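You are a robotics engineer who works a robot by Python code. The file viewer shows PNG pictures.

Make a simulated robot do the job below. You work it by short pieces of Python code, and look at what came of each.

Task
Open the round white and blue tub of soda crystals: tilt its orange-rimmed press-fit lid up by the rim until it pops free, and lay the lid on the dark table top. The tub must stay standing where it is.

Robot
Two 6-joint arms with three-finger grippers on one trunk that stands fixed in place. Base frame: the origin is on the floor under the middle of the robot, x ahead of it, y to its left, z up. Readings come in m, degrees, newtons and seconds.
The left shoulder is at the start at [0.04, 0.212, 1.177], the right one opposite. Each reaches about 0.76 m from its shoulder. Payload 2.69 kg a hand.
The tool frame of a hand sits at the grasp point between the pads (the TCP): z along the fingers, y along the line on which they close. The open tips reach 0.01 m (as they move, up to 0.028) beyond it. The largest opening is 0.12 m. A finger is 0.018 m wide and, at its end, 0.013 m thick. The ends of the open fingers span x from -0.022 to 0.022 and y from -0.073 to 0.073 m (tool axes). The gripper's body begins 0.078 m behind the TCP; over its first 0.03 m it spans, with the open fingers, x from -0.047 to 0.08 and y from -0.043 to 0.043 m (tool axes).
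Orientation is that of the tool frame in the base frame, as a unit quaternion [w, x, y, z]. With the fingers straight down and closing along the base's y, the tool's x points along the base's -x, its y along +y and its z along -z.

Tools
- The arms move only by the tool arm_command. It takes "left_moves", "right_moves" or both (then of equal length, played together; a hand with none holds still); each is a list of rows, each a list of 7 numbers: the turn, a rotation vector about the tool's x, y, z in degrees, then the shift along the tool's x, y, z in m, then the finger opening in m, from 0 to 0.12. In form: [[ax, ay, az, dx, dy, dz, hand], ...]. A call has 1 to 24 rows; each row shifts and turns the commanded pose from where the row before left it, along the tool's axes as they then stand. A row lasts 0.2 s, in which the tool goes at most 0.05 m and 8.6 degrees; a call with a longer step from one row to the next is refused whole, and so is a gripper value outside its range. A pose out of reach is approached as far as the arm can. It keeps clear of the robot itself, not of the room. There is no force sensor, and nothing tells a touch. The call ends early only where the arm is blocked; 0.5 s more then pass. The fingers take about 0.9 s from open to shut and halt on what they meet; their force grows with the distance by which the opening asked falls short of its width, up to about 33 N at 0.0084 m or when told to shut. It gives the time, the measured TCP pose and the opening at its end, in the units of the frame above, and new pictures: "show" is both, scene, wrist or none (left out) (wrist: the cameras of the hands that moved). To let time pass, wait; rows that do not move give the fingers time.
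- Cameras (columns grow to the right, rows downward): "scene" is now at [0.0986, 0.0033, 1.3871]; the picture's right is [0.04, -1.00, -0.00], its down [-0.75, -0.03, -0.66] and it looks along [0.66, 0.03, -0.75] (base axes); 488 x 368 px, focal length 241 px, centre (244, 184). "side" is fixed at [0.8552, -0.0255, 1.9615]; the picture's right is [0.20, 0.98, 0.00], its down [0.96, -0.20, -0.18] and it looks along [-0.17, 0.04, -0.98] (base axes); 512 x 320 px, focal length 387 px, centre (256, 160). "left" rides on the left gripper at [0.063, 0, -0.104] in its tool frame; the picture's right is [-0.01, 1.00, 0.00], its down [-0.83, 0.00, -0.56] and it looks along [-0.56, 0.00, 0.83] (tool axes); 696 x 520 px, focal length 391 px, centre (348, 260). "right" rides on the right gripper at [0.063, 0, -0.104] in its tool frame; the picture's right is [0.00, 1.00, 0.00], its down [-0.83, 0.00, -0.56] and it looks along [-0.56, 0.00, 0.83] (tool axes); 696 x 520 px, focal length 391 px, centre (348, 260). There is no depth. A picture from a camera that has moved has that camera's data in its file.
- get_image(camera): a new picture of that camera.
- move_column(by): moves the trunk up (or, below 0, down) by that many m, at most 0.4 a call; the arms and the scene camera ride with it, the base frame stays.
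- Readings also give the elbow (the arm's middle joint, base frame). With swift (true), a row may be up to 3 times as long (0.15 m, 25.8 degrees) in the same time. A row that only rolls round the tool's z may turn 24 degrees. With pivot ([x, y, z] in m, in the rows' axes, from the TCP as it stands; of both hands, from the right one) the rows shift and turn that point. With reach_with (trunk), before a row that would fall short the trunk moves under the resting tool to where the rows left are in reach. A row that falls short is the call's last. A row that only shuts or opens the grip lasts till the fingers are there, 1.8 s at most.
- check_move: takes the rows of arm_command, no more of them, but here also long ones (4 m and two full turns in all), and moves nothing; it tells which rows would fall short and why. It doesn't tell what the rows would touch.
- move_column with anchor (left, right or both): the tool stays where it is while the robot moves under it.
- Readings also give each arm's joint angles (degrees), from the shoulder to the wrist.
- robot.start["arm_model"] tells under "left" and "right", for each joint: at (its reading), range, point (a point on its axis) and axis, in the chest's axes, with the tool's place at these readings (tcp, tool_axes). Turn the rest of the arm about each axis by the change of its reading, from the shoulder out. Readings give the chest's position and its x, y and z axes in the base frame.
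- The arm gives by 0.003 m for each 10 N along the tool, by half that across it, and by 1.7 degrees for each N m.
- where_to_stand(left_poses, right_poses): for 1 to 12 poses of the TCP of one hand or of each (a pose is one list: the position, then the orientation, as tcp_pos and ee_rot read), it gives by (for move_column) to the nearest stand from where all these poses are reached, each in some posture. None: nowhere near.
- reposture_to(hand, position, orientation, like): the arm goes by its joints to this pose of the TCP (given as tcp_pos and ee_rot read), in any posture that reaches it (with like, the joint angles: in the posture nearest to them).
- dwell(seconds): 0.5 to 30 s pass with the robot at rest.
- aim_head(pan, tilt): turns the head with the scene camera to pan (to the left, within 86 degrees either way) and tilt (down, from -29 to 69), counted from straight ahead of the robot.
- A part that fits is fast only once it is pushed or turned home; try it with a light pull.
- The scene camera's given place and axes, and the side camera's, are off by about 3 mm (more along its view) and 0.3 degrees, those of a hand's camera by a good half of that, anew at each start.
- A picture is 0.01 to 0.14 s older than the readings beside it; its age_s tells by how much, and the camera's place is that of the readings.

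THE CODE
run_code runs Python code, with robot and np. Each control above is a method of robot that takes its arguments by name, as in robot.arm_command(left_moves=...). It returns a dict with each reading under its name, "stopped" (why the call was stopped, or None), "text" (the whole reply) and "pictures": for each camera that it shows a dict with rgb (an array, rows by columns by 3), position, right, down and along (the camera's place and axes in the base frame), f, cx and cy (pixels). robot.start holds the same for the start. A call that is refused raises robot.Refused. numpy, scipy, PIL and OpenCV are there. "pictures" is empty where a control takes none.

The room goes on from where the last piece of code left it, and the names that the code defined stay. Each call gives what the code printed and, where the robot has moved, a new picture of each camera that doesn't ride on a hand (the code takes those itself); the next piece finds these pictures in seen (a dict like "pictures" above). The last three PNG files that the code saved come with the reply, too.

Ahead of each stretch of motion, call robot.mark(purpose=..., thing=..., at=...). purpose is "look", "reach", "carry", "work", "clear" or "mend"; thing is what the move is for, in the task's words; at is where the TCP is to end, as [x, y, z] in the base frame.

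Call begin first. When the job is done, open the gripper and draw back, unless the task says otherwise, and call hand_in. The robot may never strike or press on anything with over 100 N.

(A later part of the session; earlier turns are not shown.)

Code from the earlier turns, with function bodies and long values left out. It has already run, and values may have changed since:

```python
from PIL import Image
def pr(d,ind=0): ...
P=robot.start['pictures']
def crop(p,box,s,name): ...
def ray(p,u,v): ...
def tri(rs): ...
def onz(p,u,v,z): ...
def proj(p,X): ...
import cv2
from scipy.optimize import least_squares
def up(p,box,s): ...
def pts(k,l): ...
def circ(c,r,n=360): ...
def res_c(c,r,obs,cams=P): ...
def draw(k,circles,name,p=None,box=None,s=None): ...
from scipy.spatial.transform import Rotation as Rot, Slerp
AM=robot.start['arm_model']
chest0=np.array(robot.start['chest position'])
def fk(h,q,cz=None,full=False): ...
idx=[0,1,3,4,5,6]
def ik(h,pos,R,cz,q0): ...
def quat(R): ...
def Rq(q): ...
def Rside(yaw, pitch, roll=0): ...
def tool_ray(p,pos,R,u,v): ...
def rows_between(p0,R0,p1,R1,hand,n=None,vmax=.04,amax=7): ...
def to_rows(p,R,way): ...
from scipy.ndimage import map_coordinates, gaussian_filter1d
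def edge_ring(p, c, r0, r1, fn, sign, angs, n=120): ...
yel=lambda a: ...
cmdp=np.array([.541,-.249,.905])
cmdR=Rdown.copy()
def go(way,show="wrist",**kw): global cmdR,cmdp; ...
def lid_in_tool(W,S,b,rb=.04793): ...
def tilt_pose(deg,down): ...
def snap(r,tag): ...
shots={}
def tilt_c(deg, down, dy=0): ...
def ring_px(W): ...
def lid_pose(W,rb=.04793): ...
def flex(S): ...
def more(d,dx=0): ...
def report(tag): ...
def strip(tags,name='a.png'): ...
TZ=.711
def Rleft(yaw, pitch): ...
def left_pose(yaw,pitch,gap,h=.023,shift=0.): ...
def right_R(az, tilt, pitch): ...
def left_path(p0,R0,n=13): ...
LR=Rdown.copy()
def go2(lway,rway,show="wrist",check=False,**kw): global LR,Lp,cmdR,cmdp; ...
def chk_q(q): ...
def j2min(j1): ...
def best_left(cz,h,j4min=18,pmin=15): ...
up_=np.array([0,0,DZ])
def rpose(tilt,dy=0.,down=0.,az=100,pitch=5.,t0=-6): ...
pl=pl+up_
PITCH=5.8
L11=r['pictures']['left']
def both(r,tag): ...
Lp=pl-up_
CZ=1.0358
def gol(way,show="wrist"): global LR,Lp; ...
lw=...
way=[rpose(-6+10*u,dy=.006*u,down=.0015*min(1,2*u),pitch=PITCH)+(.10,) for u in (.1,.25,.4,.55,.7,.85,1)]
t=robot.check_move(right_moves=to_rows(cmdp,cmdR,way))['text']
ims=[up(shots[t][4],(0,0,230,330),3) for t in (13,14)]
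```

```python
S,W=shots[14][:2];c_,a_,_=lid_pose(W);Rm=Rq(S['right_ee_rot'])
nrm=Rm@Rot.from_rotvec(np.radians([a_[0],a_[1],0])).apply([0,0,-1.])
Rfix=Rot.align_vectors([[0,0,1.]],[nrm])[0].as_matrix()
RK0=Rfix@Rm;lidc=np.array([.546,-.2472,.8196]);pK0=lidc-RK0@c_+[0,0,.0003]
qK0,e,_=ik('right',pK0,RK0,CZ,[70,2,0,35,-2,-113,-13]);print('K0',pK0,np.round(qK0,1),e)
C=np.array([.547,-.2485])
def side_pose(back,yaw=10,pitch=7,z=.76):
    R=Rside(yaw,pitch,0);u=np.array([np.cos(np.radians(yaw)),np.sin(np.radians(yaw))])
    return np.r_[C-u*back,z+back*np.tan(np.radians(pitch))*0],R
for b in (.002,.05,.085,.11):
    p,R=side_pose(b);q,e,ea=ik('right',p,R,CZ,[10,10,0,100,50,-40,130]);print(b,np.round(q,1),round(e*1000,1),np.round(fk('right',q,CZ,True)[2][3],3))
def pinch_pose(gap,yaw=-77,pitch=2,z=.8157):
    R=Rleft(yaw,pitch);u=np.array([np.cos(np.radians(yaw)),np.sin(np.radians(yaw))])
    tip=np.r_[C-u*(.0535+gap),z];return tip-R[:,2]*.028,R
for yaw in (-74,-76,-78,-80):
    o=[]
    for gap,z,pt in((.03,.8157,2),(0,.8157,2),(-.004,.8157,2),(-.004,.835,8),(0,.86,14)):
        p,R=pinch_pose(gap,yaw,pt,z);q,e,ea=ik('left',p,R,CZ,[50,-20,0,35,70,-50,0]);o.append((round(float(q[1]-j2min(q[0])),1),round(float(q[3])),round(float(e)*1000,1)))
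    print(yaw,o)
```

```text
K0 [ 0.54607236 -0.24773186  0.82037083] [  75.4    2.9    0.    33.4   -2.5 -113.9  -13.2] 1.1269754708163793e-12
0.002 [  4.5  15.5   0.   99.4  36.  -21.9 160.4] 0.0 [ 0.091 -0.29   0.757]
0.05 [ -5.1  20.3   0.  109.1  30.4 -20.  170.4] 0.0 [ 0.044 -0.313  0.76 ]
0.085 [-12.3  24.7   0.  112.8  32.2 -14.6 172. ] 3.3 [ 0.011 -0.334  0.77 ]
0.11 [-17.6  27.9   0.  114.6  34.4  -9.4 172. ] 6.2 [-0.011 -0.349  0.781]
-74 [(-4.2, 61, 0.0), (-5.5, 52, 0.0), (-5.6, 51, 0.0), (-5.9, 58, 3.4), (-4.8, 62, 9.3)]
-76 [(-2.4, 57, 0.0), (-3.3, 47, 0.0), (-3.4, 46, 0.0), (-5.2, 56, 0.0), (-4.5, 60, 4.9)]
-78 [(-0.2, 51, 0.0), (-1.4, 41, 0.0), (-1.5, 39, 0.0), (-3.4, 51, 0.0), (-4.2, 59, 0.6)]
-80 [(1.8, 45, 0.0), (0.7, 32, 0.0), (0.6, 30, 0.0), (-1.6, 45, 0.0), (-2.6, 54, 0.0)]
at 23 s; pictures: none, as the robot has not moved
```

```python
def hand_pts(w):
    P_=[];ext=.01+.018*np.sqrt(max(0,1-(w/.12)**2))
    for s,xw in((1,.022),(-1,.011)):
        for x in(-xw,0,xw):
            for z,y0,y1 in((ext,0,.012),(ext-.025,0,.015),(ext-.05,0,.026)):
                P_+= [(x,s*(w/2+y0),z),(x,s*(w/2+y1),z)]
            P_+=[(x,s*(w/4+.022),-.065),(x,s*(w/4+.008),-.062)]
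    for x in(-.047,0,.047):
        for y in(-.045,0,.045):
            for z in(-.078,-.13): P_.append((x,y,z))
    for x in(.05,.083):
        for y in(-.025,.025):
            for z in(-.088,-.125): P_.append((x,y,z))
    for t in np.radians(np.arange(0,360,45)): P_+=[(.045*np.cos(t),.045*np.sin(t),z) for z in(-.17,-.22,-.26)]
    return np.array(P_)
def clear_tub(X):
    rr=np.hypot(*(X[:,:2]-C).T);R_=np.where(X[:,2]>.806,.0575,.0486+(X[:,2]-.711)*.047)
    dr=rr-R_;dz=X[:,2]-.821
    return np.where((dr>0)&(dz>0),np.hypot(dr,dz),np.maximum(dr,dz)).min()
def clear_table(X):
    d=np.c_[.39-X[:,0],-.35-X[:,1],X[:,2]-TZ]
    return np.where((d>0).any(1),np.linalg.norm(np.maximum(d,0),axis=1),d.max(1)).min()
HP=hand_pts(.12)
for b,y,pt in((.002,12,7),(.03,16,8),(.06,21,10),(.09,26,14)):
    p,R=side_pose(b,y,pt,z=.76+b*.05);q,e,ea=ik('right',p,R,CZ,[10,10,0,100,50,-40,130]);X=p+HP@R.T
    print(b,np.round(q,1),round(e*1000,1),round(clear_tub(X),4),round(clear_table(X),4))
pK3,RK3=side_pose(.085,25,14,z=.765);qK3=ik('right',pK3,RK3,CZ,[10,10,0,100,50,-40,130])[0]
pK1=pK0+[0,-.001,.03];RK1=Rot.from_euler('x',1.5,degrees=True).as_matrix()@RK0
qK1,e,_=ik('right',pK1,RK1,CZ,qK0);print('K1',np.round(qK1,1),e,'K3',np.round(qK3,1))
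def qpath(x,t):
    c1=qK1+(qK3-qK1)/3;c2=qK1+(qK3-qK1)*2/3;c1=c1.copy();c2=c2.copy();c1[idx]+=x[:6];c2[idx]+=x[6:]
    return (1-t)**3*qK1+3*(1-t)**2*t*c1+3*(1-t)*t*t*c2+t**3*qK3
T=np.linspace(0,1,25)
def evalp(x):
    Ps=[];Rs=[];ct=[];cb_=[];qs=[]
    for t in T:
        q=qpath(x,t);p,R=fk('right',q,CZ);X=p+HP@R.T;Ps.append(p);Rs.append(R);ct.append(clear_tub(X));cb_.append(clear_table(X));qs.append(q)
    return np.array(Ps),Rs,np.array(ct),np.array(cb_),np.array(qs)
Ps,Rs,ct,cb_,qs=evalp(np.zeros(12))
for i in range(0,25,2): print(np.round(Ps[i],3),np.round(Rs[i][:,2],2),round(ct[i],3),round(cb_[i],3))
```

```text
0.002 [  4.8  16.9   0.   98.6  42.9 -22.2 155. ] 0.0 0.0091 0.012
0.03 [ 1.000e-01  2.330e+01  0.000e+00  1.031e+02  5.230e+01 -2.280e+01
  1.519e+02] 0.0 0.0104 0.0148
0.06 [ -4.5  32.4   0.  106.   66.1 -22.6 146.6] 0.0 0.0238 0.0193
0.09 [ -8.9  43.5   0.  107.6  80.3 -22.7 141.5] 0.0 0.044 0.0269
K1 [  80.6    3.6    0.    29.    -1.1 -115.   -13.6] 0.0011033361454778209 K3 [ -8.1  41.8   0.  108.2  74.6 -23.4 146. ]
[ 0.547 -0.249  0.85 ] [-0.1  -0.02 -1.  ] 0.018 0.127
[ 0.568 -0.26   0.81 ] [ 0.03  0.05 -1.  ] -0.002 0.085
[ 0.585 -0.273  0.775] [ 0.16  0.1  -0.98] -0.003 0.042
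[ 0.595 -0.288  0.748] [ 0.29  0.14 -0.95] -0.007 0.006
[ 0.6   -0.302  0.728] [ 0.41  0.16 -0.9 ] -0.02 -0.018
[ 0.6   -0.315  0.716] [ 0.53  0.18 -0.83] -0.026 -0.021
[ 0.594 -0.325  0.709] [ 0.63  0.2  -0.76] -0.026 -0.027
[ 0.583 -0.33   0.709] [ 0.71  0.22 -0.67] -0.018 -0.037
[ 0.568 -0.331  0.714] [ 0.78  0.24 -0.58] -0.005 -0.049
[ 0.548 -0.325  0.723] [ 0.82  0.28 -0.49] -0.007 -0.045
[ 0.525 -0.315  0.735] [ 0.86  0.32 -0.41] -0.004 -0.023
[ 0.498 -0.301  0.749] [ 0.87  0.37 -0.32] 0.016 0.006
[ 0.47  -0.284  0.765] [ 0.88  0.41 -0.24] 0.04 0.027
at 23 s; pictures: none, as the robot has not moved
```

```python
from math import comb
import time
_m=AM['right'];_ax=[np.array(a)/max(1e-9,np.linalg.norm(a)) for a in _m['axis']];_pt=[np.array(p) for p in _m['point']]
def fkv(Q,cz):
    n=len(Q);R=np.tile(np.eye(3),(n,1,1));t=np.zeros((n,3))
    for i in idx:
        Ri=Rot.from_rotvec(np.radians(Q[:,i]-_m['at'][i])[:,None]*_ax[i]).as_matrix()
        t=np.einsum('nij,nj->ni',R,_pt[i]-Ri@_pt[i])+t;R=R@Ri
    c=chest0.copy();c[2]=cz
    return R@np.array(_m['tcp'])+t+c,R@np.array(_m['tool_axes']).T
qK1=qK1.copy()
pK2,RK2=side_pose(.06,21,11,z=.764);qK2=ik('right',pK2,RK2,CZ,[10,10,0,100,50,-40,130])[0]
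T=np.linspace(0,1,41);NB=5
Bm=np.array([[comb(NB,k)*t**k*(1-t)**(NB-k) for k in range(NB+1)] for t in T])
def ctrl(x):
    Cp=np.array([qK1+(qK2-qK1)*k/NB for k in range(NB+1)]);Cp[1:-1][:,idx]+=x.reshape(NB-1,6);return Cp
def clears(Ps,Rs):
    X=Ps[:,None,:]+np.einsum('nij,kj->nki',Rs,HP)
    rr=np.hypot(X[...,0]-C[0],X[...,1]-C[1]);R_=np.where(X[...,2]>.806,.0575,.0486+(X[...,2]-.711)*.047)
    dr=rr-R_;dz=X[...,2]-.821
    ct=np.where((dr>0)&(dz>0),np.hypot(dr,dz),np.maximum(dr,dz))
    d=np.stack([.39-X[...,0],-.35-X[...,1],X[...,2]-TZ],-1)
    cb=np.where((d>0).any(-1),np.linalg.norm(np.maximum(d,0),axis=-1),d.max(-1))
    cl=np.maximum(-.17-X[...,1],np.maximum(X[...,2]-.87,.40-X[...,0]))
    return ct,cb,cl
need=np.minimum(.035,.017+.2*np.minimum(T,1-T))
rg=np.array(_m['range'])
def resid(x):
    Q=Bm@ctrl(x);Ps,Rs=fkv(Q,CZ);ct,cb,cl=clears(Ps,Rs)
    dP=np.diff(Ps,axis=0);dR=Rot.from_matrix(Rs[:-1].transpose(0,2,1)@Rs[1:]).as_rotvec()
    return np.r_[dP.ravel()*10,dR.ravel()*.9,np.diff(Q,axis=0).ravel()*.004,
      np.maximum(0,need[:,None]-ct).max(1)*40,np.maximum(0,need[:,None]-cb).max(1)*40,np.maximum(0,-cl).max(1)*10,
      np.maximum(0,rg[5,0]+np.minimum(1.5,T*15)-Q[:,5])*.3,np.maximum(0,Q[:,5]+18)*.1,np.maximum(0,24-Q[:,3])*.1,np.maximum(0,Q[:,1]-65)*.1,np.maximum(0,Q[:,3]-135)*.1]
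best=None
for init in ([20,0,0,0,0,0],[0,20,0,-20,0,0],[10,10,20,0,0,0]):
    s=least_squares(resid,np.tile(init,NB-1).astype(float),x_scale=10,max_nfev=120)
    Q=Bm@ctrl(s.x);Ps,Rs=fkv(Q,CZ);print(init,s.cost,np.linalg.norm(np.diff(Ps,axis=0),axis=1).sum())
    if best is None or s.cost<best.cost: best=s
Q=Bm@ctrl(best.x);Ps,Rs=fkv(Q,CZ);ct,cb,cl=clears(Ps,Rs)
for i in range(0,41,2): print(np.round(Ps[i],3),np.round(Rs[i][:,2],2),np.round(Q[i]),round(ct[i].min(),3),round(cb[i].min(),3),round(cl[i].min(),3))
```

```text
[20, 0, 0, 0, 0, 0] 0.7756038289744367 0.4480343351430681
[0, 20, 0, -20, 0, 0] 0.2082760119545483 0.23221320817418556
[10, 10, 20, 0, 0, 0] 0.4201659402143368 0.3950766504340263
[ 0.547 -0.249  0.85 ] [-0.1  -0.02 -1.  ] [  81.    4.    0.   29.   -1. -115.  -14.] 0.018 0.127 0.001
[ 0.561 -0.265  0.858] [ 0.01  0.04 -1.  ] [  79.    7.    0.   35.    4. -114.   -1.] 0.029 0.134 0.019
[ 0.568 -0.278  0.86 ] [ 0.08  0.09 -0.99] [  76.   10.    0.   41.    9. -113.    9.] 0.034 0.131 0.032
[ 0.57  -0.288  0.859] [ 0.15  0.13 -0.98] [  72.   13.    0.   48.   14. -113.   18.] 0.035 0.124 0.042
[ 0.568 -0.295  0.855] [ 0.21  0.17 -0.96] [  68.   15.    0.   55.   20. -114.   26.] 0.035 0.116 0.048
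[ 0.563 -0.3    0.85 ] [ 0.26  0.2  -0.95] [  64.   18.    0.   62.   25. -113.   34.] 0.035 0.107 0.058
[ 0.557 -0.304  0.846] [ 0.31  0.22 -0.93] [  59.   21.    0.   69.   30. -112.   41.] 0.036 0.098 0.066
[ 0.55  -0.307  0.841] [ 0.35  0.25 -0.9 ] [  55.   23.    0.   75.   36. -111.   48.] 0.035 0.089 0.072
[ 0.543 -0.31   0.837] [ 0.4   0.27 -0.88] [  50.   26.    0.   81.   41. -108.   55.] 0.035 0.082 0.079
[ 0.536 -0.313  0.833] [ 0.45  0.29 -0.85] [  46.   29.    0.   86.   46. -104.   63.] 0.036 0.076 0.087
[ 0.528 -0.316  0.83 ] [ 0.49  0.31 -0.81] [  41.   33.    0.   90.   51. -100.   71.] 0.036 0.069 0.091
[ 0.52  -0.319  0.828] [ 0.53  0.33 -0.78] [ 37.  36.   0.  94.  56. -95.  79.] 0.036 0.063 0.096
[ 0.512 -0.323  0.825] [ 0.57  0.34 -0.75] [ 32.  40.   0.  97.  60. -88.  88.] 0.036 0.059 0.103
[ 0.505 -0.325  0.821] [ 0.61  0.36 -0.71] [ 27.  44.   0. 100.  64. -82.  97.] 0.037 0.054 0.108
[ 0.498 -0.327  0.817] [ 0.64  0.37 -0.67] [ 22.  47.   0. 102.  67. -74. 107.] 0.036 0.05 0.11
[ 0.492 -0.327  0.811] [ 0.67  0.38 -0.63] [ 16.  50.   0. 104.  69. -66. 116.] 0.035 0.047 0.111
[ 0.488 -0.324  0.802] [ 0.71  0.4  -0.58] [ 11.  52.   0. 106.  71. -58. 125.] 0.035 0.043 0.104
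[ 0.485 -0.318  0.792] [ 0.75  0.41 -0.52] [  6.  51.   0. 107.  71. -50. 133.] 0.035 0.039 0.089
[ 0.484 -0.308  0.781] [ 0.8   0.41 -0.44] [  1.  49.   0. 107.  70. -41. 140.] 0.035 0.036 0.073
[ 0.486 -0.293  0.771] [ 0.85  0.4  -0.33] [ -2.  43.   0. 107.  67. -33. 146.] 0.028 0.035 0.053
[ 0.491 -0.27   0.764] [ 0.92  0.35 -0.19] [ -4.  33.   0. 107.  63. -24. 150.] 0.024 0.022 0.029
at 23 s; pictures: none, as the robot has not moved
```

```python
sl=Slerp([0,1],Rot.from_matrix([cmdR,RK0]));s0=cmdp.copy()
wayA=[(s0+(pK0-s0)*u,sl(u).as_matrix(),.10) for u in (.3,.65,.9,1)]+[(pK0,RK0,.12)]
sl=Slerp([0,1],Rot.from_matrix([RK0,RK1]))
pK1f,RK1f=Ps[0],Rot.from_matrix(Rs[0]).as_matrix()
sl=Slerp([0,1],Rot.from_matrix([RK0,RK1f]))
wayA+=[(pK0+(pK1f-pK0)*u,sl(u).as_matrix(),.12) for u in (.3,.7,1)]
# swing, resampled by turn
Tf=np.linspace(0,1,401);Bf=np.array([[comb(NB,k)*t**k*(1-t)**(NB-k) for k in range(NB+1)] for t in Tf])
Pf,Rf=fkv(Bf@ctrl(best.x),CZ);Rf=Rot.from_matrix(Rf).as_matrix()
da=np.degrees(np.linalg.norm(Rot.from_matrix(Rf[:-1].transpose(0,2,1)@Rf[1:]).as_rotvec(),axis=1));sa=np.r_[0,np.cumsum(da)];print('total turn',sa[-1])
t=robot.check_move(right_moves=to_rows(cmdp,cmdR,wayA))['text'];print(t)
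if 'short' not in t:
    robot.mark(purpose="mend",thing="lid: let go of it, to hold the tub's body instead",at=[float(v) for v in pK1f])
    r=go(wayA,show="none");both(r,15)
```

```text
total turn 184.05949024631693
every row is in reach
t 25.2 stopped None pos [ 0.5462 -0.249   0.8508] err mm [-1.  -0.2  0.5] rot err (base) [ 0.   -0.28  0.09] w 0.12 [80.7, 3.7, 0.0, 29.4, -1.1, -115.3, -13.7] [0.0014, 0.0003, 1.0345]
15 [-3.3  3.4 31.7] [-0.47 -5.54] 0.04 base [ 0.546  -0.2458  0.819 ] normal deg [-0.19 -0.14] (array([-1.3,  0.6, -0.4]), array([ 0.02, -0.09,  0.05]), array([ 0.5475, -0.2496,  0.8512])) [[1.0, -0.0001, -0.0001], [0.0001, 1.0, 0.0002], [0.0001, -0.0002, 1.0]]
at 25 s; pictures: scene, side, r.png, l.png
```

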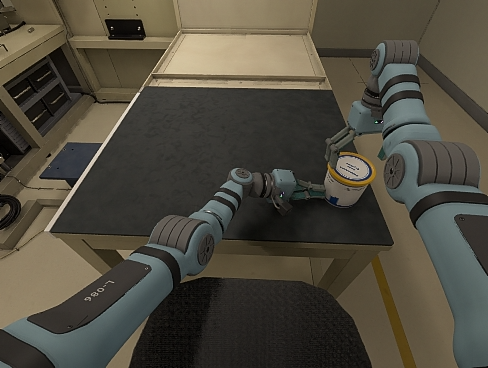

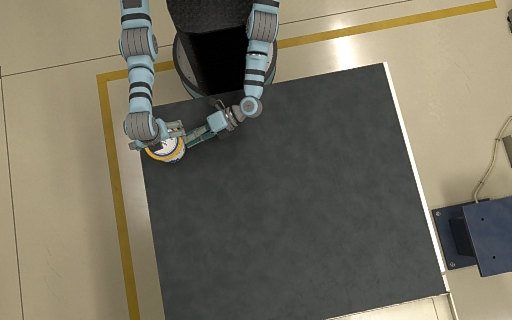

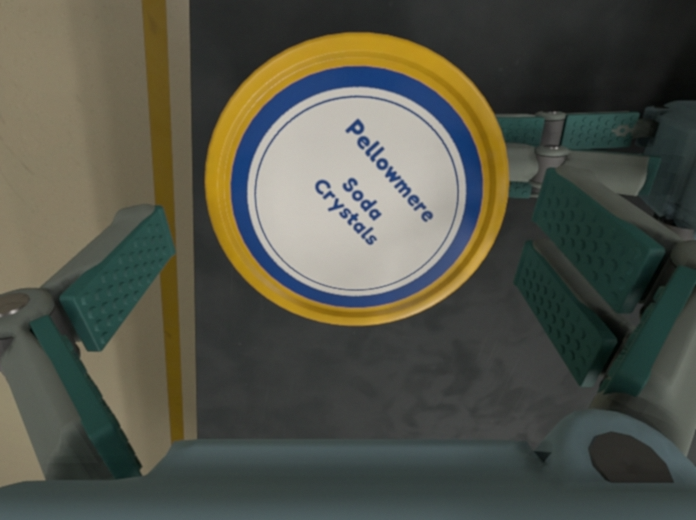

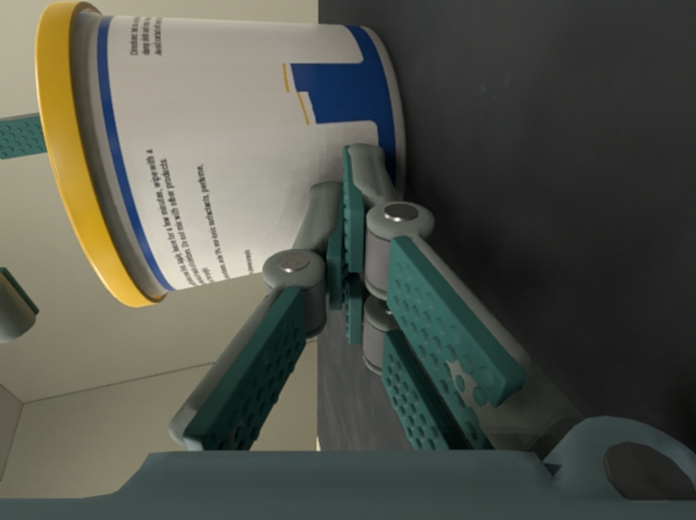

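```python
wts=np.array([.55]+[1]*21+[.85,.45]);ss=np.cumsum(wts)/wts.sum()*sa[-1]
ii=[min(400,int(np.searchsorted(sa,v-1e-9))) for v in ss]
sl=Slerp(sa,Rot.from_matrix(Rf))
rway=[(np.array([np.interp(v,sa,Pf[:,k]) for k in range(3)]),sl(min(v,sa[-1])).as_matrix(),.12) for v in ss]
pP,RP=pinch_pose(.026,yaw=-82,pitch=2)
sl=Slerp([0,1],Rot.from_matrix([LR,RP]));lway=[];l0=Lp.copy()
for k in range(24):
    t=np.clip((k-3)/13,0,1);t=t*t*(3-2*t)
    c1=l0+[-.003,.03,.012];c2=pP+[0,.004,-.03]
    lway.append(((1-t)**3*l0+3*(1-t)**2*t*c1+3*(1-t)*t*t*c2+t**3*pP,sl(t).as_matrix(),float(.026*np.clip((t-.3)/.5,0,1))))
print(max(np.linalg.norm(x[:3]) for x in to_rows(cmdp,cmdR,rway)))
t=go2(lway,rway,check=True);print(t)
q=np.array([53.9,-19.5,0,19.2,68,-56.7,-7.7])
for p,R,h in lway[3:18:2]:
    q,e,ea=ik('left',p,R,CZ,q);print(np.round(p,3),np.round(q,1),round(q[1]-j2min(q[0]),1),round(e*1000,1))
for gap,z,pt,yaw in((0,.8157,2,-82),(-.003,.8157,2,-82),(-.003,.835,8,-83),(0,.86,14,-85),(.02,.87,10,-85)):
    p,R=pinch_pose(gap,yaw,pt,z);q,e,ea=ik('left',p,R,CZ,q);print(np.round(q,1),round(q[1]-j2min(q[0]),1),round(e*1000,1))
```

```text
8.054464326938753
every row is in reach
[ 0.533 -0.172  0.744] [ 54.2 -19.6   0.   18.2  68.6 -56.3  -8.1] 0.8 0.0
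[ 0.532 -0.167  0.746] [ 52.  -19.1   0.   22.8  67.8 -58.4  -6.2] 0.9 0.0
[ 0.531 -0.155  0.755] [ 49.4 -17.7   0.   28.6  68.8 -61.8  -4.8] 1.6 0.0
[ 0.531 -0.146  0.769] [ 48.1 -16.5   0.   32.2  71.6 -64.9  -4.3] 2.5 0.0
[ 0.532 -0.141  0.787] [ 48.1 -15.8   0.   34.   74.9 -67.1  -4.3] 3.2 0.0
[ 0.532 -0.141  0.805] [ 48.6 -15.6   0.   34.6  77.7 -68.4  -4.4] 3.6 0.0
[ 0.532 -0.142  0.815] [ 49.1 -15.6   0.   34.7  79.3 -69.   -4.6] 3.6 0.0
[ 0.532 -0.142  0.817] [ 49.2 -15.7   0.   34.6  79.6 -69.   -4.6] 3.6 0.0
[ 59.8 -17.7   0.   12.   86.7 -64.4 -17.6] 3.7 0.1
[ 59.8 -18.    0.   12.   86.6 -63.9 -17.6] 3.4 0.7
[ 54.5 -19.2   0.   33.7  70.4 -67.3   3.1] 1.3 0.0
[ 58.5 -19.6   0.   37.7  62.4 -72.2  12.9] 1.6 0.0
[ 54.9 -17.3   0.   44.1  66.6 -74.8  13.5] 3.2 0.0
at 25 s; pictures: scene, side
```

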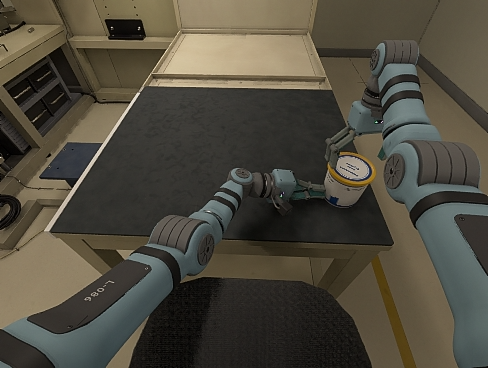

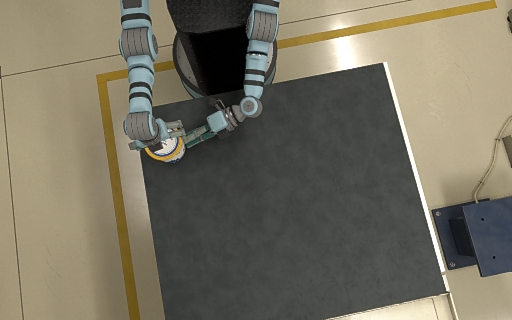

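```python
pP,RP=pinch_pose(.024,yaw=-80.5,pitch=2)
sl=Slerp([0,1],Rot.from_matrix([LR,RP]));lway=[];l0=Lp.copy()
for k in range(24):
    t=np.clip((k-3)/13,0,1);t=t*t*(3-2*t)
    c1=l0+[-.003,.03,.012];c2=pP+[0,.004,-.03]
    lway.append(((1-t)**3*l0+3*(1-t)**2*t*c1+3*(1-t)*t*t*c2+t**3*pP,sl(t).as_matrix(),float(.026*np.clip((t-.3)/.5,0,1))))
t=go2(lway,rway,check=True);print(t)
if 'short' not in t:
    robot.mark(purpose="reach",thing="tub: hold its body with the right hand, left hand to the lid's rim",at=[float(v) for v in side_pose(.002,12,7)[0]])
    r=go2(lway,rway,show="wrist")
    Image.fromarray(r['pictures']['right']['rgb']).save('r.png');Image.fromarray(r['pictures']['left']['rgb']).save('l.png');S16=r
```

```text
every row is in reach
t 30.4 stopped None [0.0015, 0.0003, 1.0345]
left [ 0.5285 -0.1443  0.8158] err mm [-1.1  0.2 -0.9] rot err [-0.07  0.23  0.17] w 0.0259 [45.4, -16.5, 0.0, 41.8, 77.0, -68.0, -0.6]
right [ 0.4889 -0.2713  0.7661] err mm [-2.1 -1.3  2.1] rot err [ 0.04  0.07 -0.05] w 0.12 [-4.3, 33.3, 0.0, 107.6, 61.4, -24.2, 152.3]
at 30 s; pictures: scene, side, r.png, l.png
```

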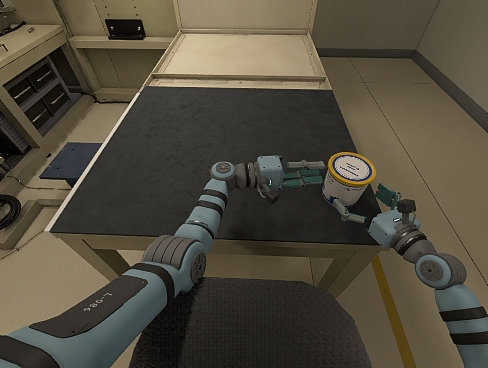

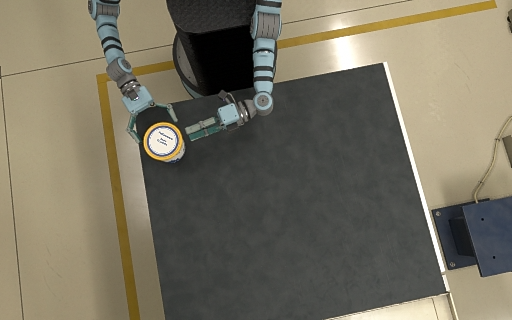

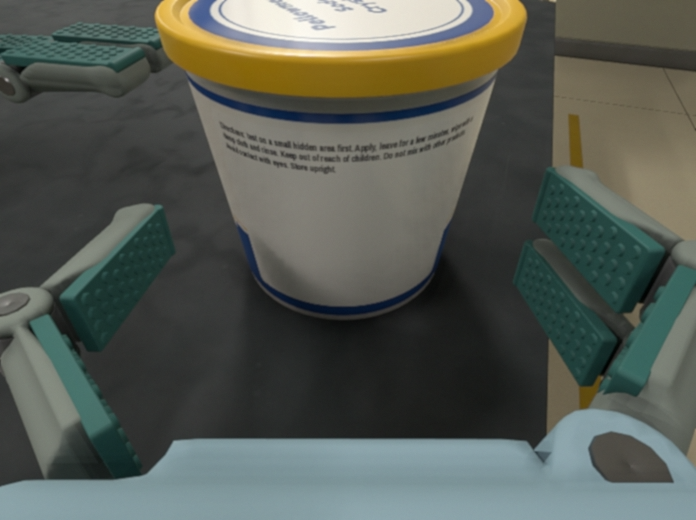

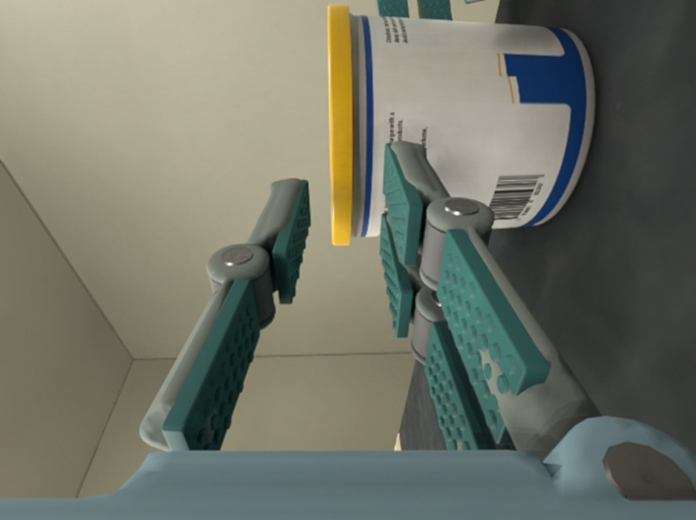

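```python
C=np.array([.5465,-.2472])
way=[side_pose(b,y,pt,z=z)+(.12,) for b,y,pt,z in((.048,19,10,.763),(.03,16,8.5,.7615),(.014,13.5,7.5,.760),(.004,12.2,7,.7595),(.001,12,7,.7595))]
way+=[way[-1][:2]+(.115,),way[-1][:2]+(.08,)]
t=robot.check_move(right_moves=to_rows(cmdp,cmdR,way))['text'];print(t)
if 'short' not in t:
    robot.mark(purpose="reach",thing="tub: hold its body",at=[float(v) for v in way[-1][0]])
    r=go(way,show="none")
    def pics(r,tag):
        d={k:robot.get_image(camera=k)['pictures'][k] for k in('right','left','scene','side')};shots[tag]=(r,d['right'],d['scene'],d['side'],d['left'])
        Image.fromarray(d['right']['rgb']).save('r.png');Image.fromarray(d['left']['rgb']).save('l.png')
    pics(r,17)
```

```text
every row is in reach
t 32.6 stopped None pos [ 0.5459 -0.2473  0.7595] err mm [0.4 0.1 0. ] rot err (base) [ 0.19 -0.13  0.11] w 0.1037 [5.2, 16.6, 0.0, 98.5, 42.9, -22.3, 154.7] [0.0014, 0.0003, 1.0345]
at 33 s; pictures: scene, side, r.png, l.png
```

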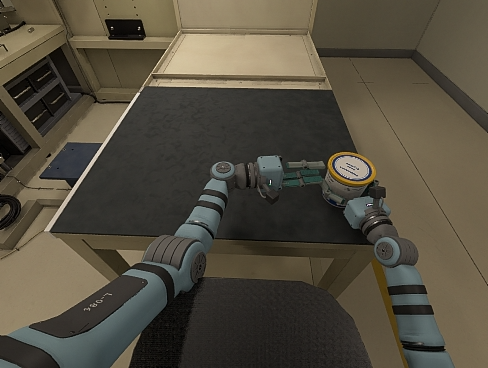

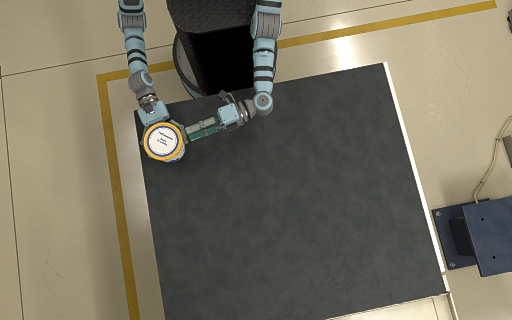

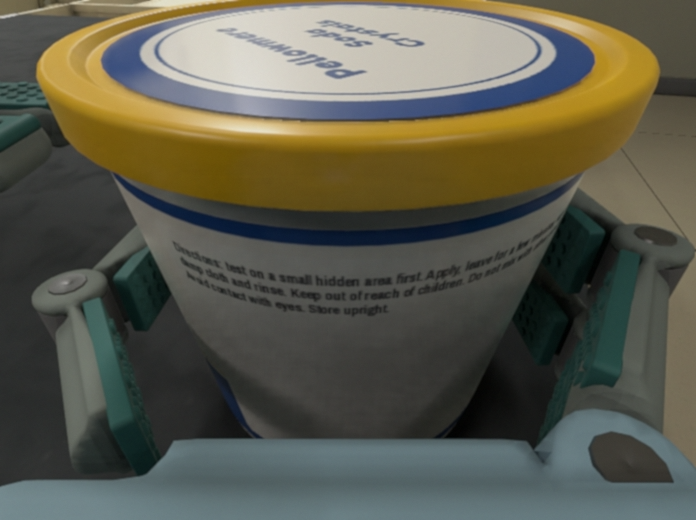

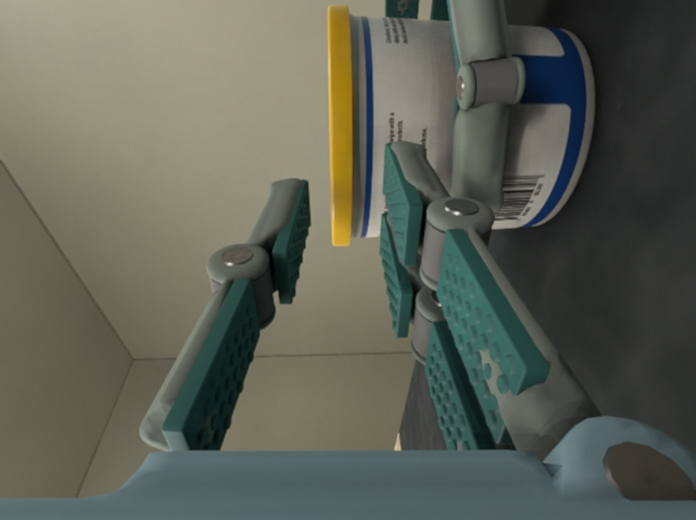

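```python
Ls=[]
for W,S in [(P['left'],robot.start),(L11,shots[11][0]),(shots[12][4],shots[12][0]),(shots[14][4],shots[14][0]),(shots[17][4],shots[17][0])]:
    pos=np.array(S['left_tcp_pos']);R=Rq(S['left_ee_rot']);Ls.append(np.r_[R.T@(np.array(W['position'])-pos),R.T@np.array(W['along']),R.T@np.array(W['right'])])
Ls=np.array(Ls).mean(0);print(np.round(Ls,4))
CL=dict(position=Ls[:3],along=Ls[3:6]/np.linalg.norm(Ls[3:6]),right=Ls[6:],f=391.2,cx=348.,cy=260.)
CL['right']=CL['right']-CL['along']*(CL['right']@CL['along']);CL['right']/=np.linalg.norm(CL['right']);CL['down']=np.cross(CL['along'],CL['right'])
def circle_from_tangents(uv1,uv2,r):
    o,d1=ray(CL,*uv1);_,d2=ray(CL,*uv2)
    a=d1[[0,2]]/np.linalg.norm(d1[[0,2]]);b=d2[[0,2]]/np.linalg.norm(d2[[0,2]]);m=(a+b)/np.linalg.norm(a+b);half=np.arccos(a@b)/2
    return o[[0,2]]+m*r/np.sin(half)
W=shots[17][4];Y=yel(W['rgb'].astype(float))
col=Y[:,335:345].mean(1);g=np.gradient(gaussian_filter1d(col,.8));v1=np.argmax(g[:30])+.5;v2=200+np.argmin(g[200:280])+.5;print(v1,v2)
cc=circle_from_tangents((340,v1),(340,v2),.0575);print('lid centre x,z in tool',cc)
o,_=ray(CL,0,0)
for uv in [(368,16.5),(368,237)]:
    _,d=ray(CL,*uv);a=d[[0,2]]/np.linalg.norm(d[[0,2]]);print('wall r',abs(np.cross(np.r_[a,0],np.r_[cc-o[[0,2]],0])[2]))
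crop(W,(270,120,440,270),6,'a.png')
for uv,x in [((387,144),.0212),((380,243),-.0212),((308,181),.0086),((311,222),-.0086)]:
    o,d=ray(CL,*uv);print(uv,np.round(o+d*(x-o[0])/d[0],4))
for uv in [(329,200),(352,200)]:
    o,d=ray(CL,*uv);print('rim edge',np.round(o+d*(cc[1]-.0572-o[2])/d[2],4))
```

```text
[ 6.340e-02  1.100e-03 -1.047e-01 -5.561e-01 -3.000e-03  8.311e-01
 -4.700e-03  1.000e+00  4.000e-04]
5.5 245.5
lid centre x,z in tool [0.00325251 0.10240071]
wall r 0.05326957635629942
wall r 0.05303781450542498
(387, 144) [0.0212 0.0144 0.0309]
(380, 243) [-0.0212  0.0139  0.0344]
(308, 181) [ 0.0086 -0.0137  0.0286]
(311, 222) [-0.0086 -0.0137  0.0295]
rim edge [-0.0067 -0.0073  0.0452]
rim edge [-0.0067  0.0024  0.0452]
at 33 s; pictures: a.png
```

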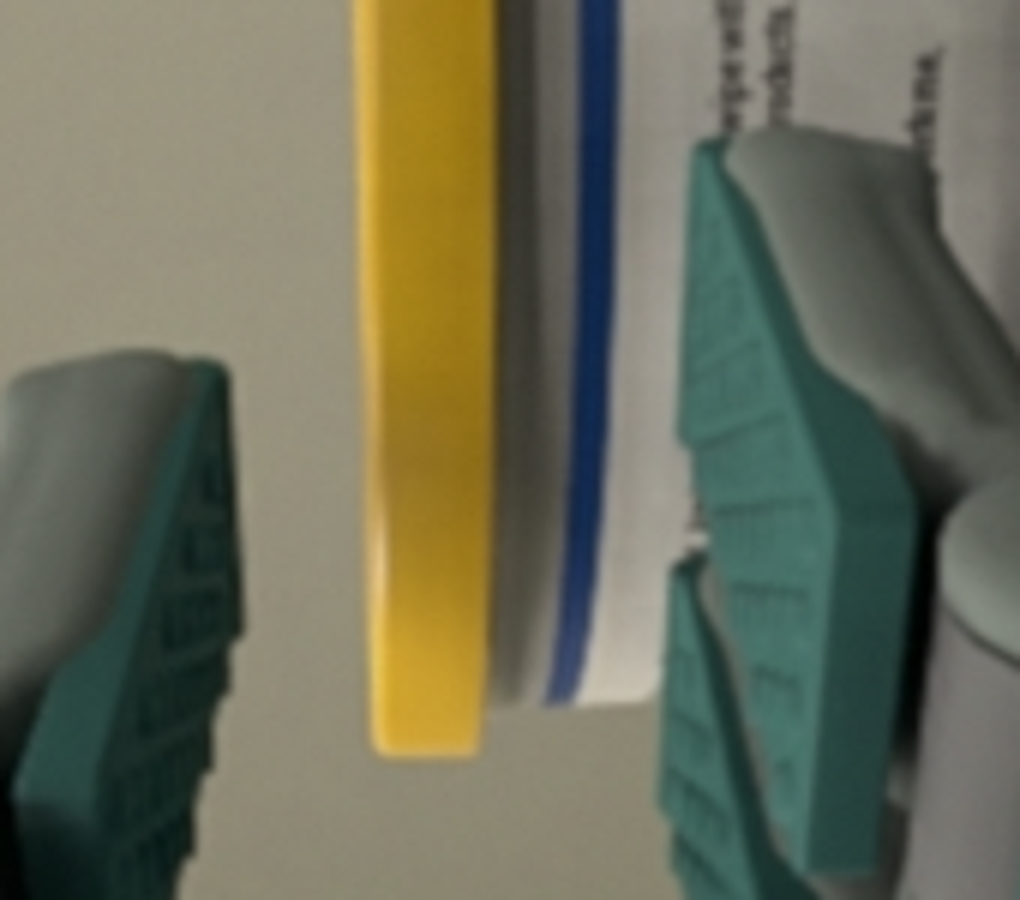

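```python
l0=Lp.copy();dd=LR@np.array([.002,-.0023,.0235])
lw=[(l0+LR@np.array([.002*a,-.0023*a,.0235*u]),LR,.022) for a,u in((.6,.3),(1,.62),(1,.87),(1,1))]
t=robot.check_move(left_moves=to_rows(Lp,LR,lw))['text'];print(t)
if 'short' not in t:
    robot.mark(purpose="reach",thing="orange-rimmed lid: pinch its rim",at=[float(v) for v in lw[-1][0]])
    r=gol(lw,show="none");pics(r,18)
    W=shots[18][4];crop(W,(270,120,440,270),6,'a.png')
    Y=yel(W['rgb'].astype(float));print(np.round(Y[:12,338:350].mean(1)))
```

```text
every row is in reach
t 33.7 None [ 0.5304 -0.1684  0.8175] err mm [-1.1 -0.4 -0.7] [-0.11 -0.18  0.23] [49.2, -18.6, 0.0, 33.8, 78.4, -64.8, -5.3] [0.0013, 0.0002, 1.0345]
[28. 28. 28. 28. 28. 28. 28. 28. 27. 28. 32. 43.]
at 34 s; pictures: scene, side, r.png, l.png, a.png
```

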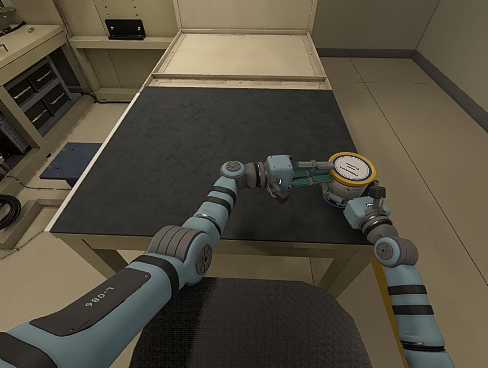

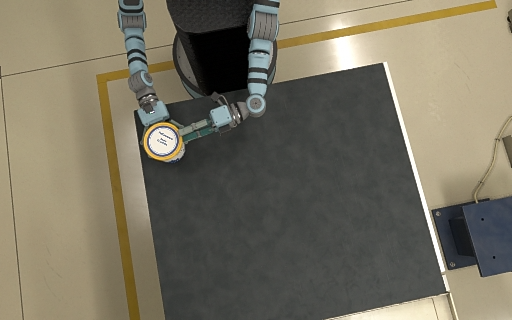

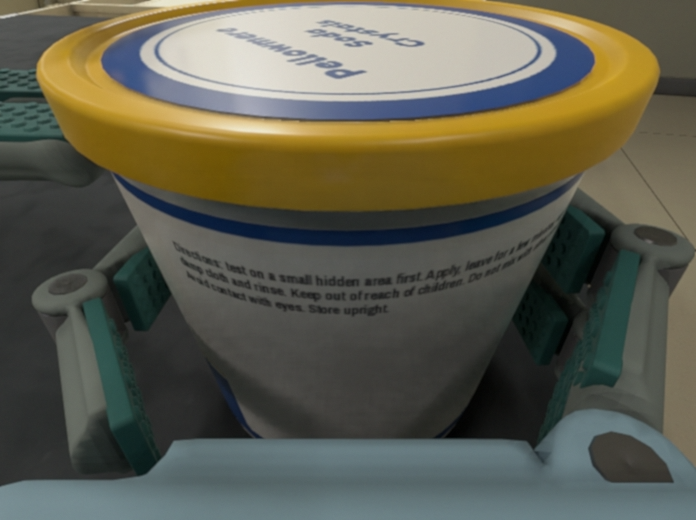

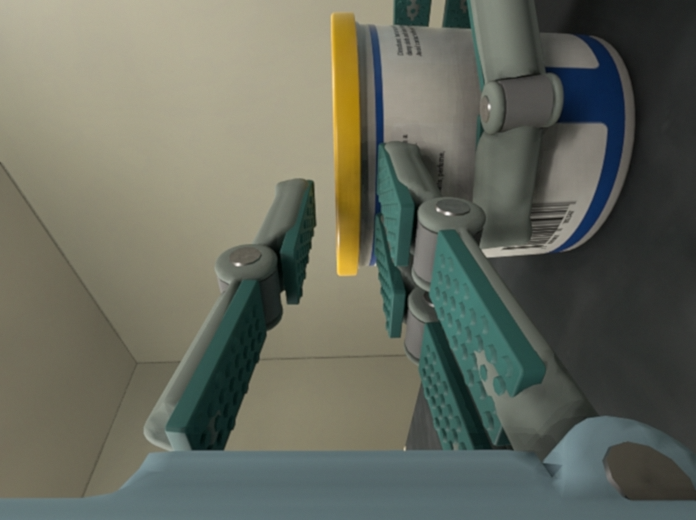

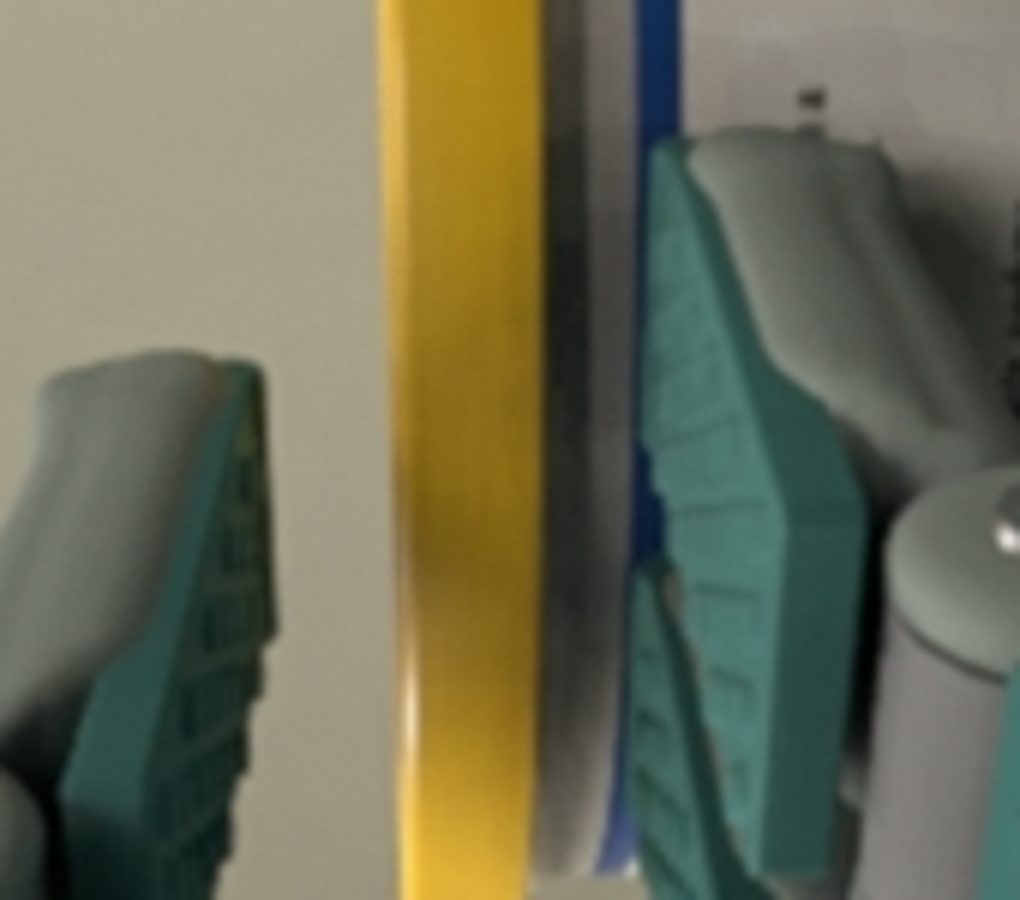

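```python
def lid_left(W,c0=338,c1=352):
    Y=yel(W['rgb'].astype(float));col=Y[:,c0:c1].mean(1);g=np.gradient(gaussian_filter1d(col,.8))
    def sub(i): return i+.5+.5*(g[i-1]-g[i+1])/(g[i-1]-2*g[i]+g[i+1])
    v1=sub(np.argmax(g[:40]));v2=sub(200+np.argmin(g[200:300]));return v1,v2,circle_from_tangents(((c0+c1)/2,v1),((c0+c1)/2,v2),.0575)
print(lid_left(shots[17][4],334,346),lid_left(shots[18][4],340,353))
crop(shots[18][1],(0,40,170,230),6,'a.png')
a=shots[17][1]['rgb'].astype(np.float32).mean(2)[20:330,150:560];b=shots[18][1]['rgb'].astype(np.float32).mean(2)[20:330,150:560];print(cv2.phaseCorrelate(a,b))
print(shots[17][0]['right_tcp_pos'],shots[18][0]['right_tcp_pos'])
```

```text
(np.float64(5.297563470663672), np.float64(245.83463626777964), array([0.00333391, 0.10193108])) (np.float64(12.456956698865024), np.float64(275.5571107957501), array([0.00122734, 0.07835485]))
((0.01067849933659204, 0.004106229001365591), 0.9583319478564792)
[0.5459, -0.2473, 0.7595] [0.5459, -0.2473, 0.7596]
at 34 s; pictures: a.png
```

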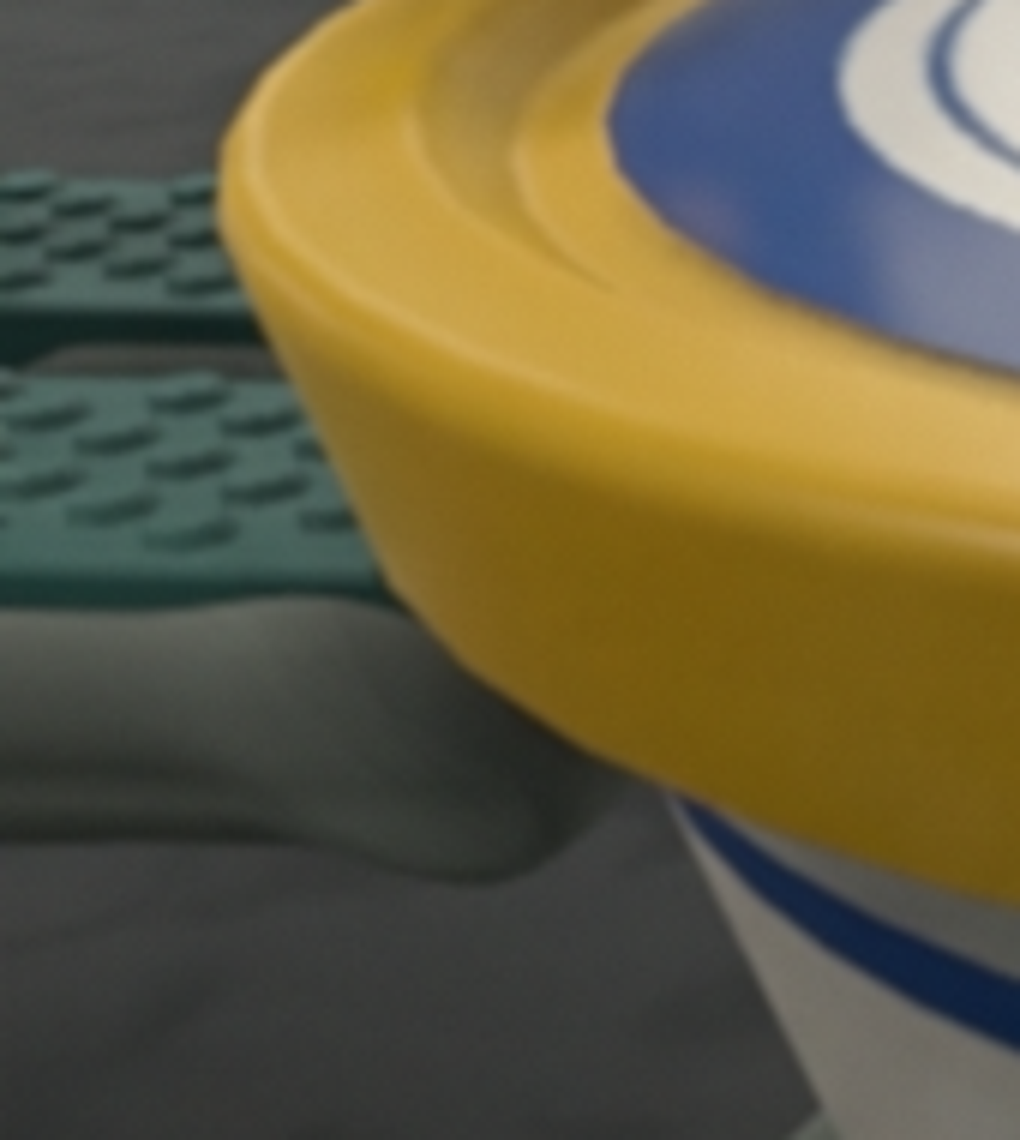

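```python
lw=[(Lp+LR@np.array([0,0,.003]),LR,.022)]
r=gol(lw,show="none");pics(r,19)
print(lid_left(shots[19][4],340,353))
a=shots[18][1]['rgb'].astype(np.float32).mean(2)[20:330,150:560];b=shots[19][1]['rgb'].astype(np.float32).mean(2)[20:330,150:560];print(cv2.phaseCorrelate(a,b),r['right_tcp_pos'],r['right_ee_rot'],shots[18][0]['right_ee_rot'])
crop(shots[19][4],(270,120,440,270),6,'a.png')
```

```text
t 34.2 None [ 0.5314 -0.1687  0.8169] err mm [-0.6  2.3 -1.2] [ 0.05 -0.25  0.31] [50.0, -18.7, 0.0, 32.0, 78.9, -64.3, -6.2] [0.0011, 0.0009, 1.0345]
(np.float64(10.301449670690975), np.float64(274.71991048051734), array([0.00195882, 0.07801812]))
((0.05991831052682528, 7.534287809107809e-05), 0.9616755825501901) [0.5462, -0.2474, 0.7597] [-0.07, 0.744, 0.074, 0.66] [-0.071, 0.744, 0.078, 0.66]
at 34 s; pictures: scene, side, r.png, l.png, a.png
```

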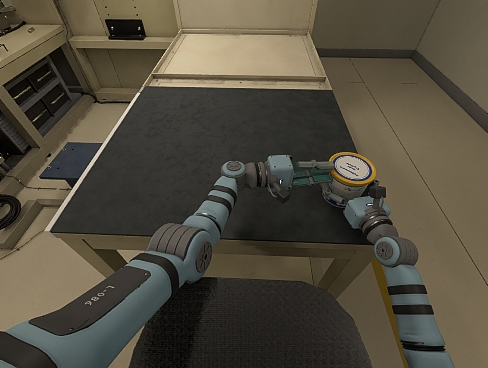

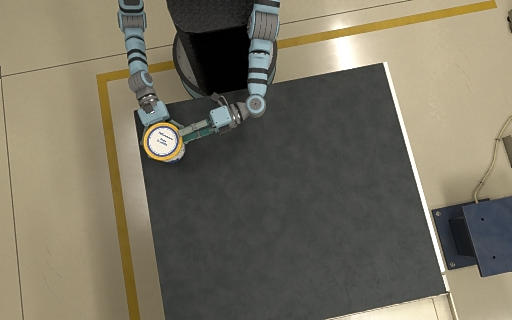

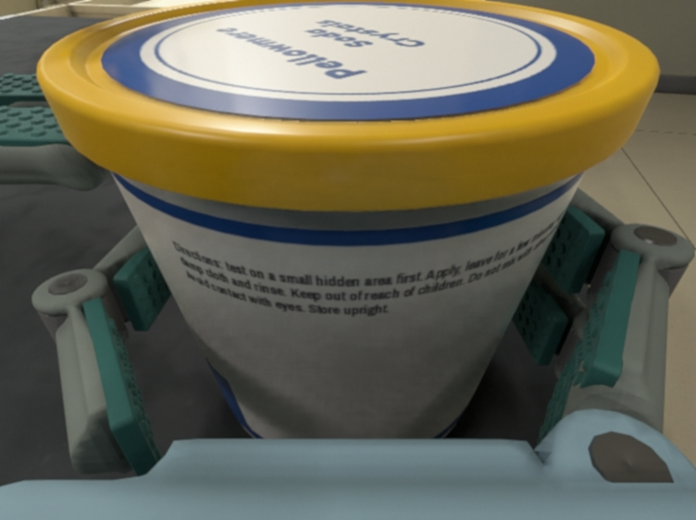

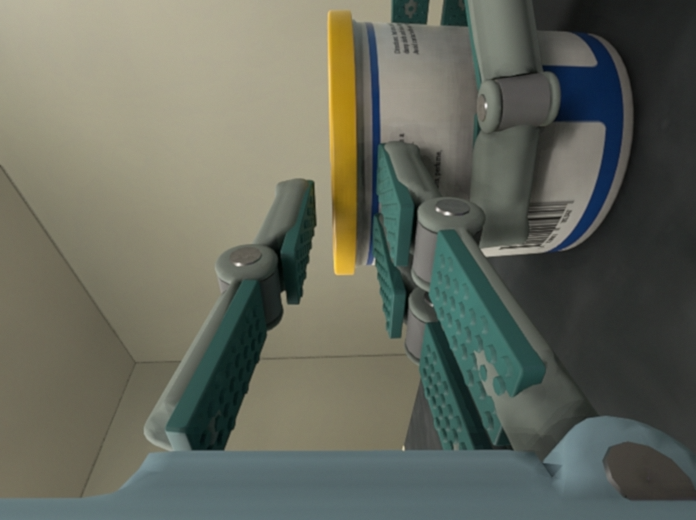

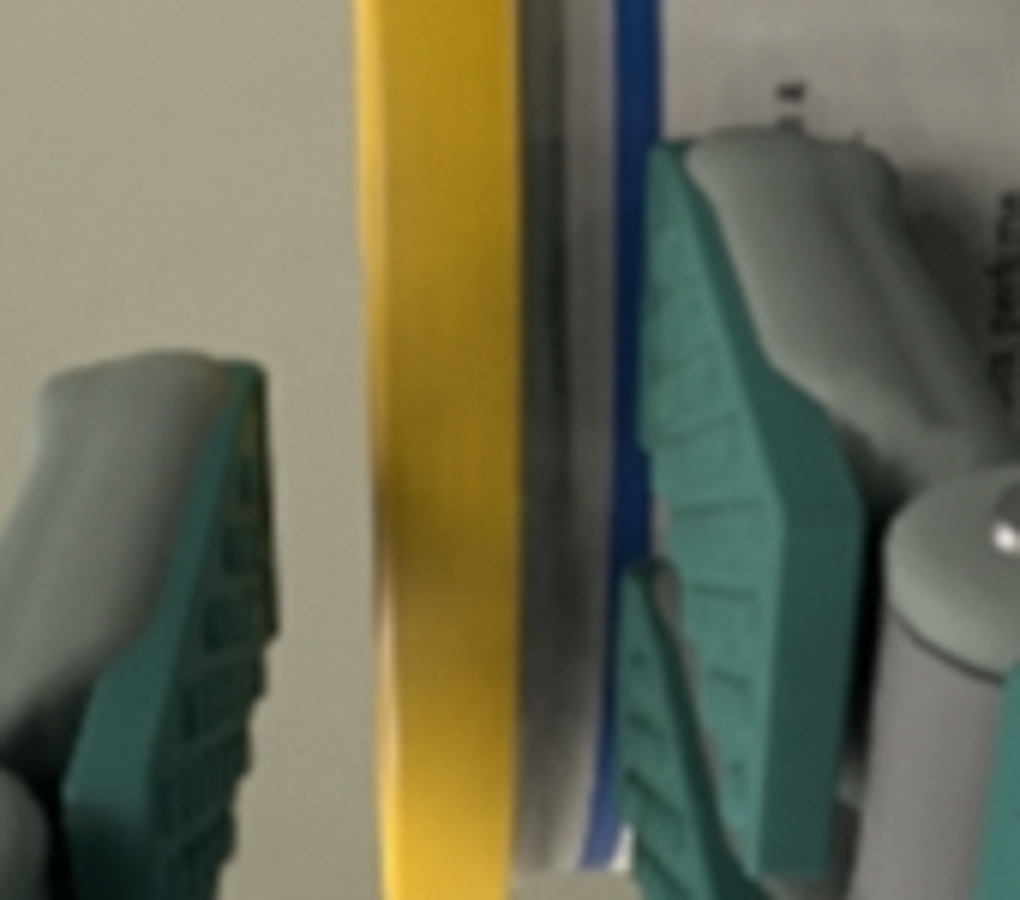

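```python
lw=[(Lp+LR@np.array([0,-.0005,-.001]),LR,0.),(Lp+LR@np.array([0,-.0005,-.001]),LR,0.)]
r=gol(lw,show="none");pics(r,20);print(r['left_gripper_width'])
print(lid_left(shots[20][4],340,353))
crop(shots[20][4],(270,120,440,270),6,'a.png')
```

```text
t 34.7 None [ 0.5311 -0.1688  0.8173] err mm [-0.7  1.2 -1.3] [ 0.22 -0.24  0.31] [49.5, -18.7, 0.0, 33.1, 78.3, -64.4, -5.5] [0.0013, 0.0006, 1.0345]
0.0097
(np.float64(9.925879591107204), np.float64(274.8408952377213), array([0.00209009, 0.07774036]))
at 35 s; pictures: scene, side, r.png, l.png, a.png
```

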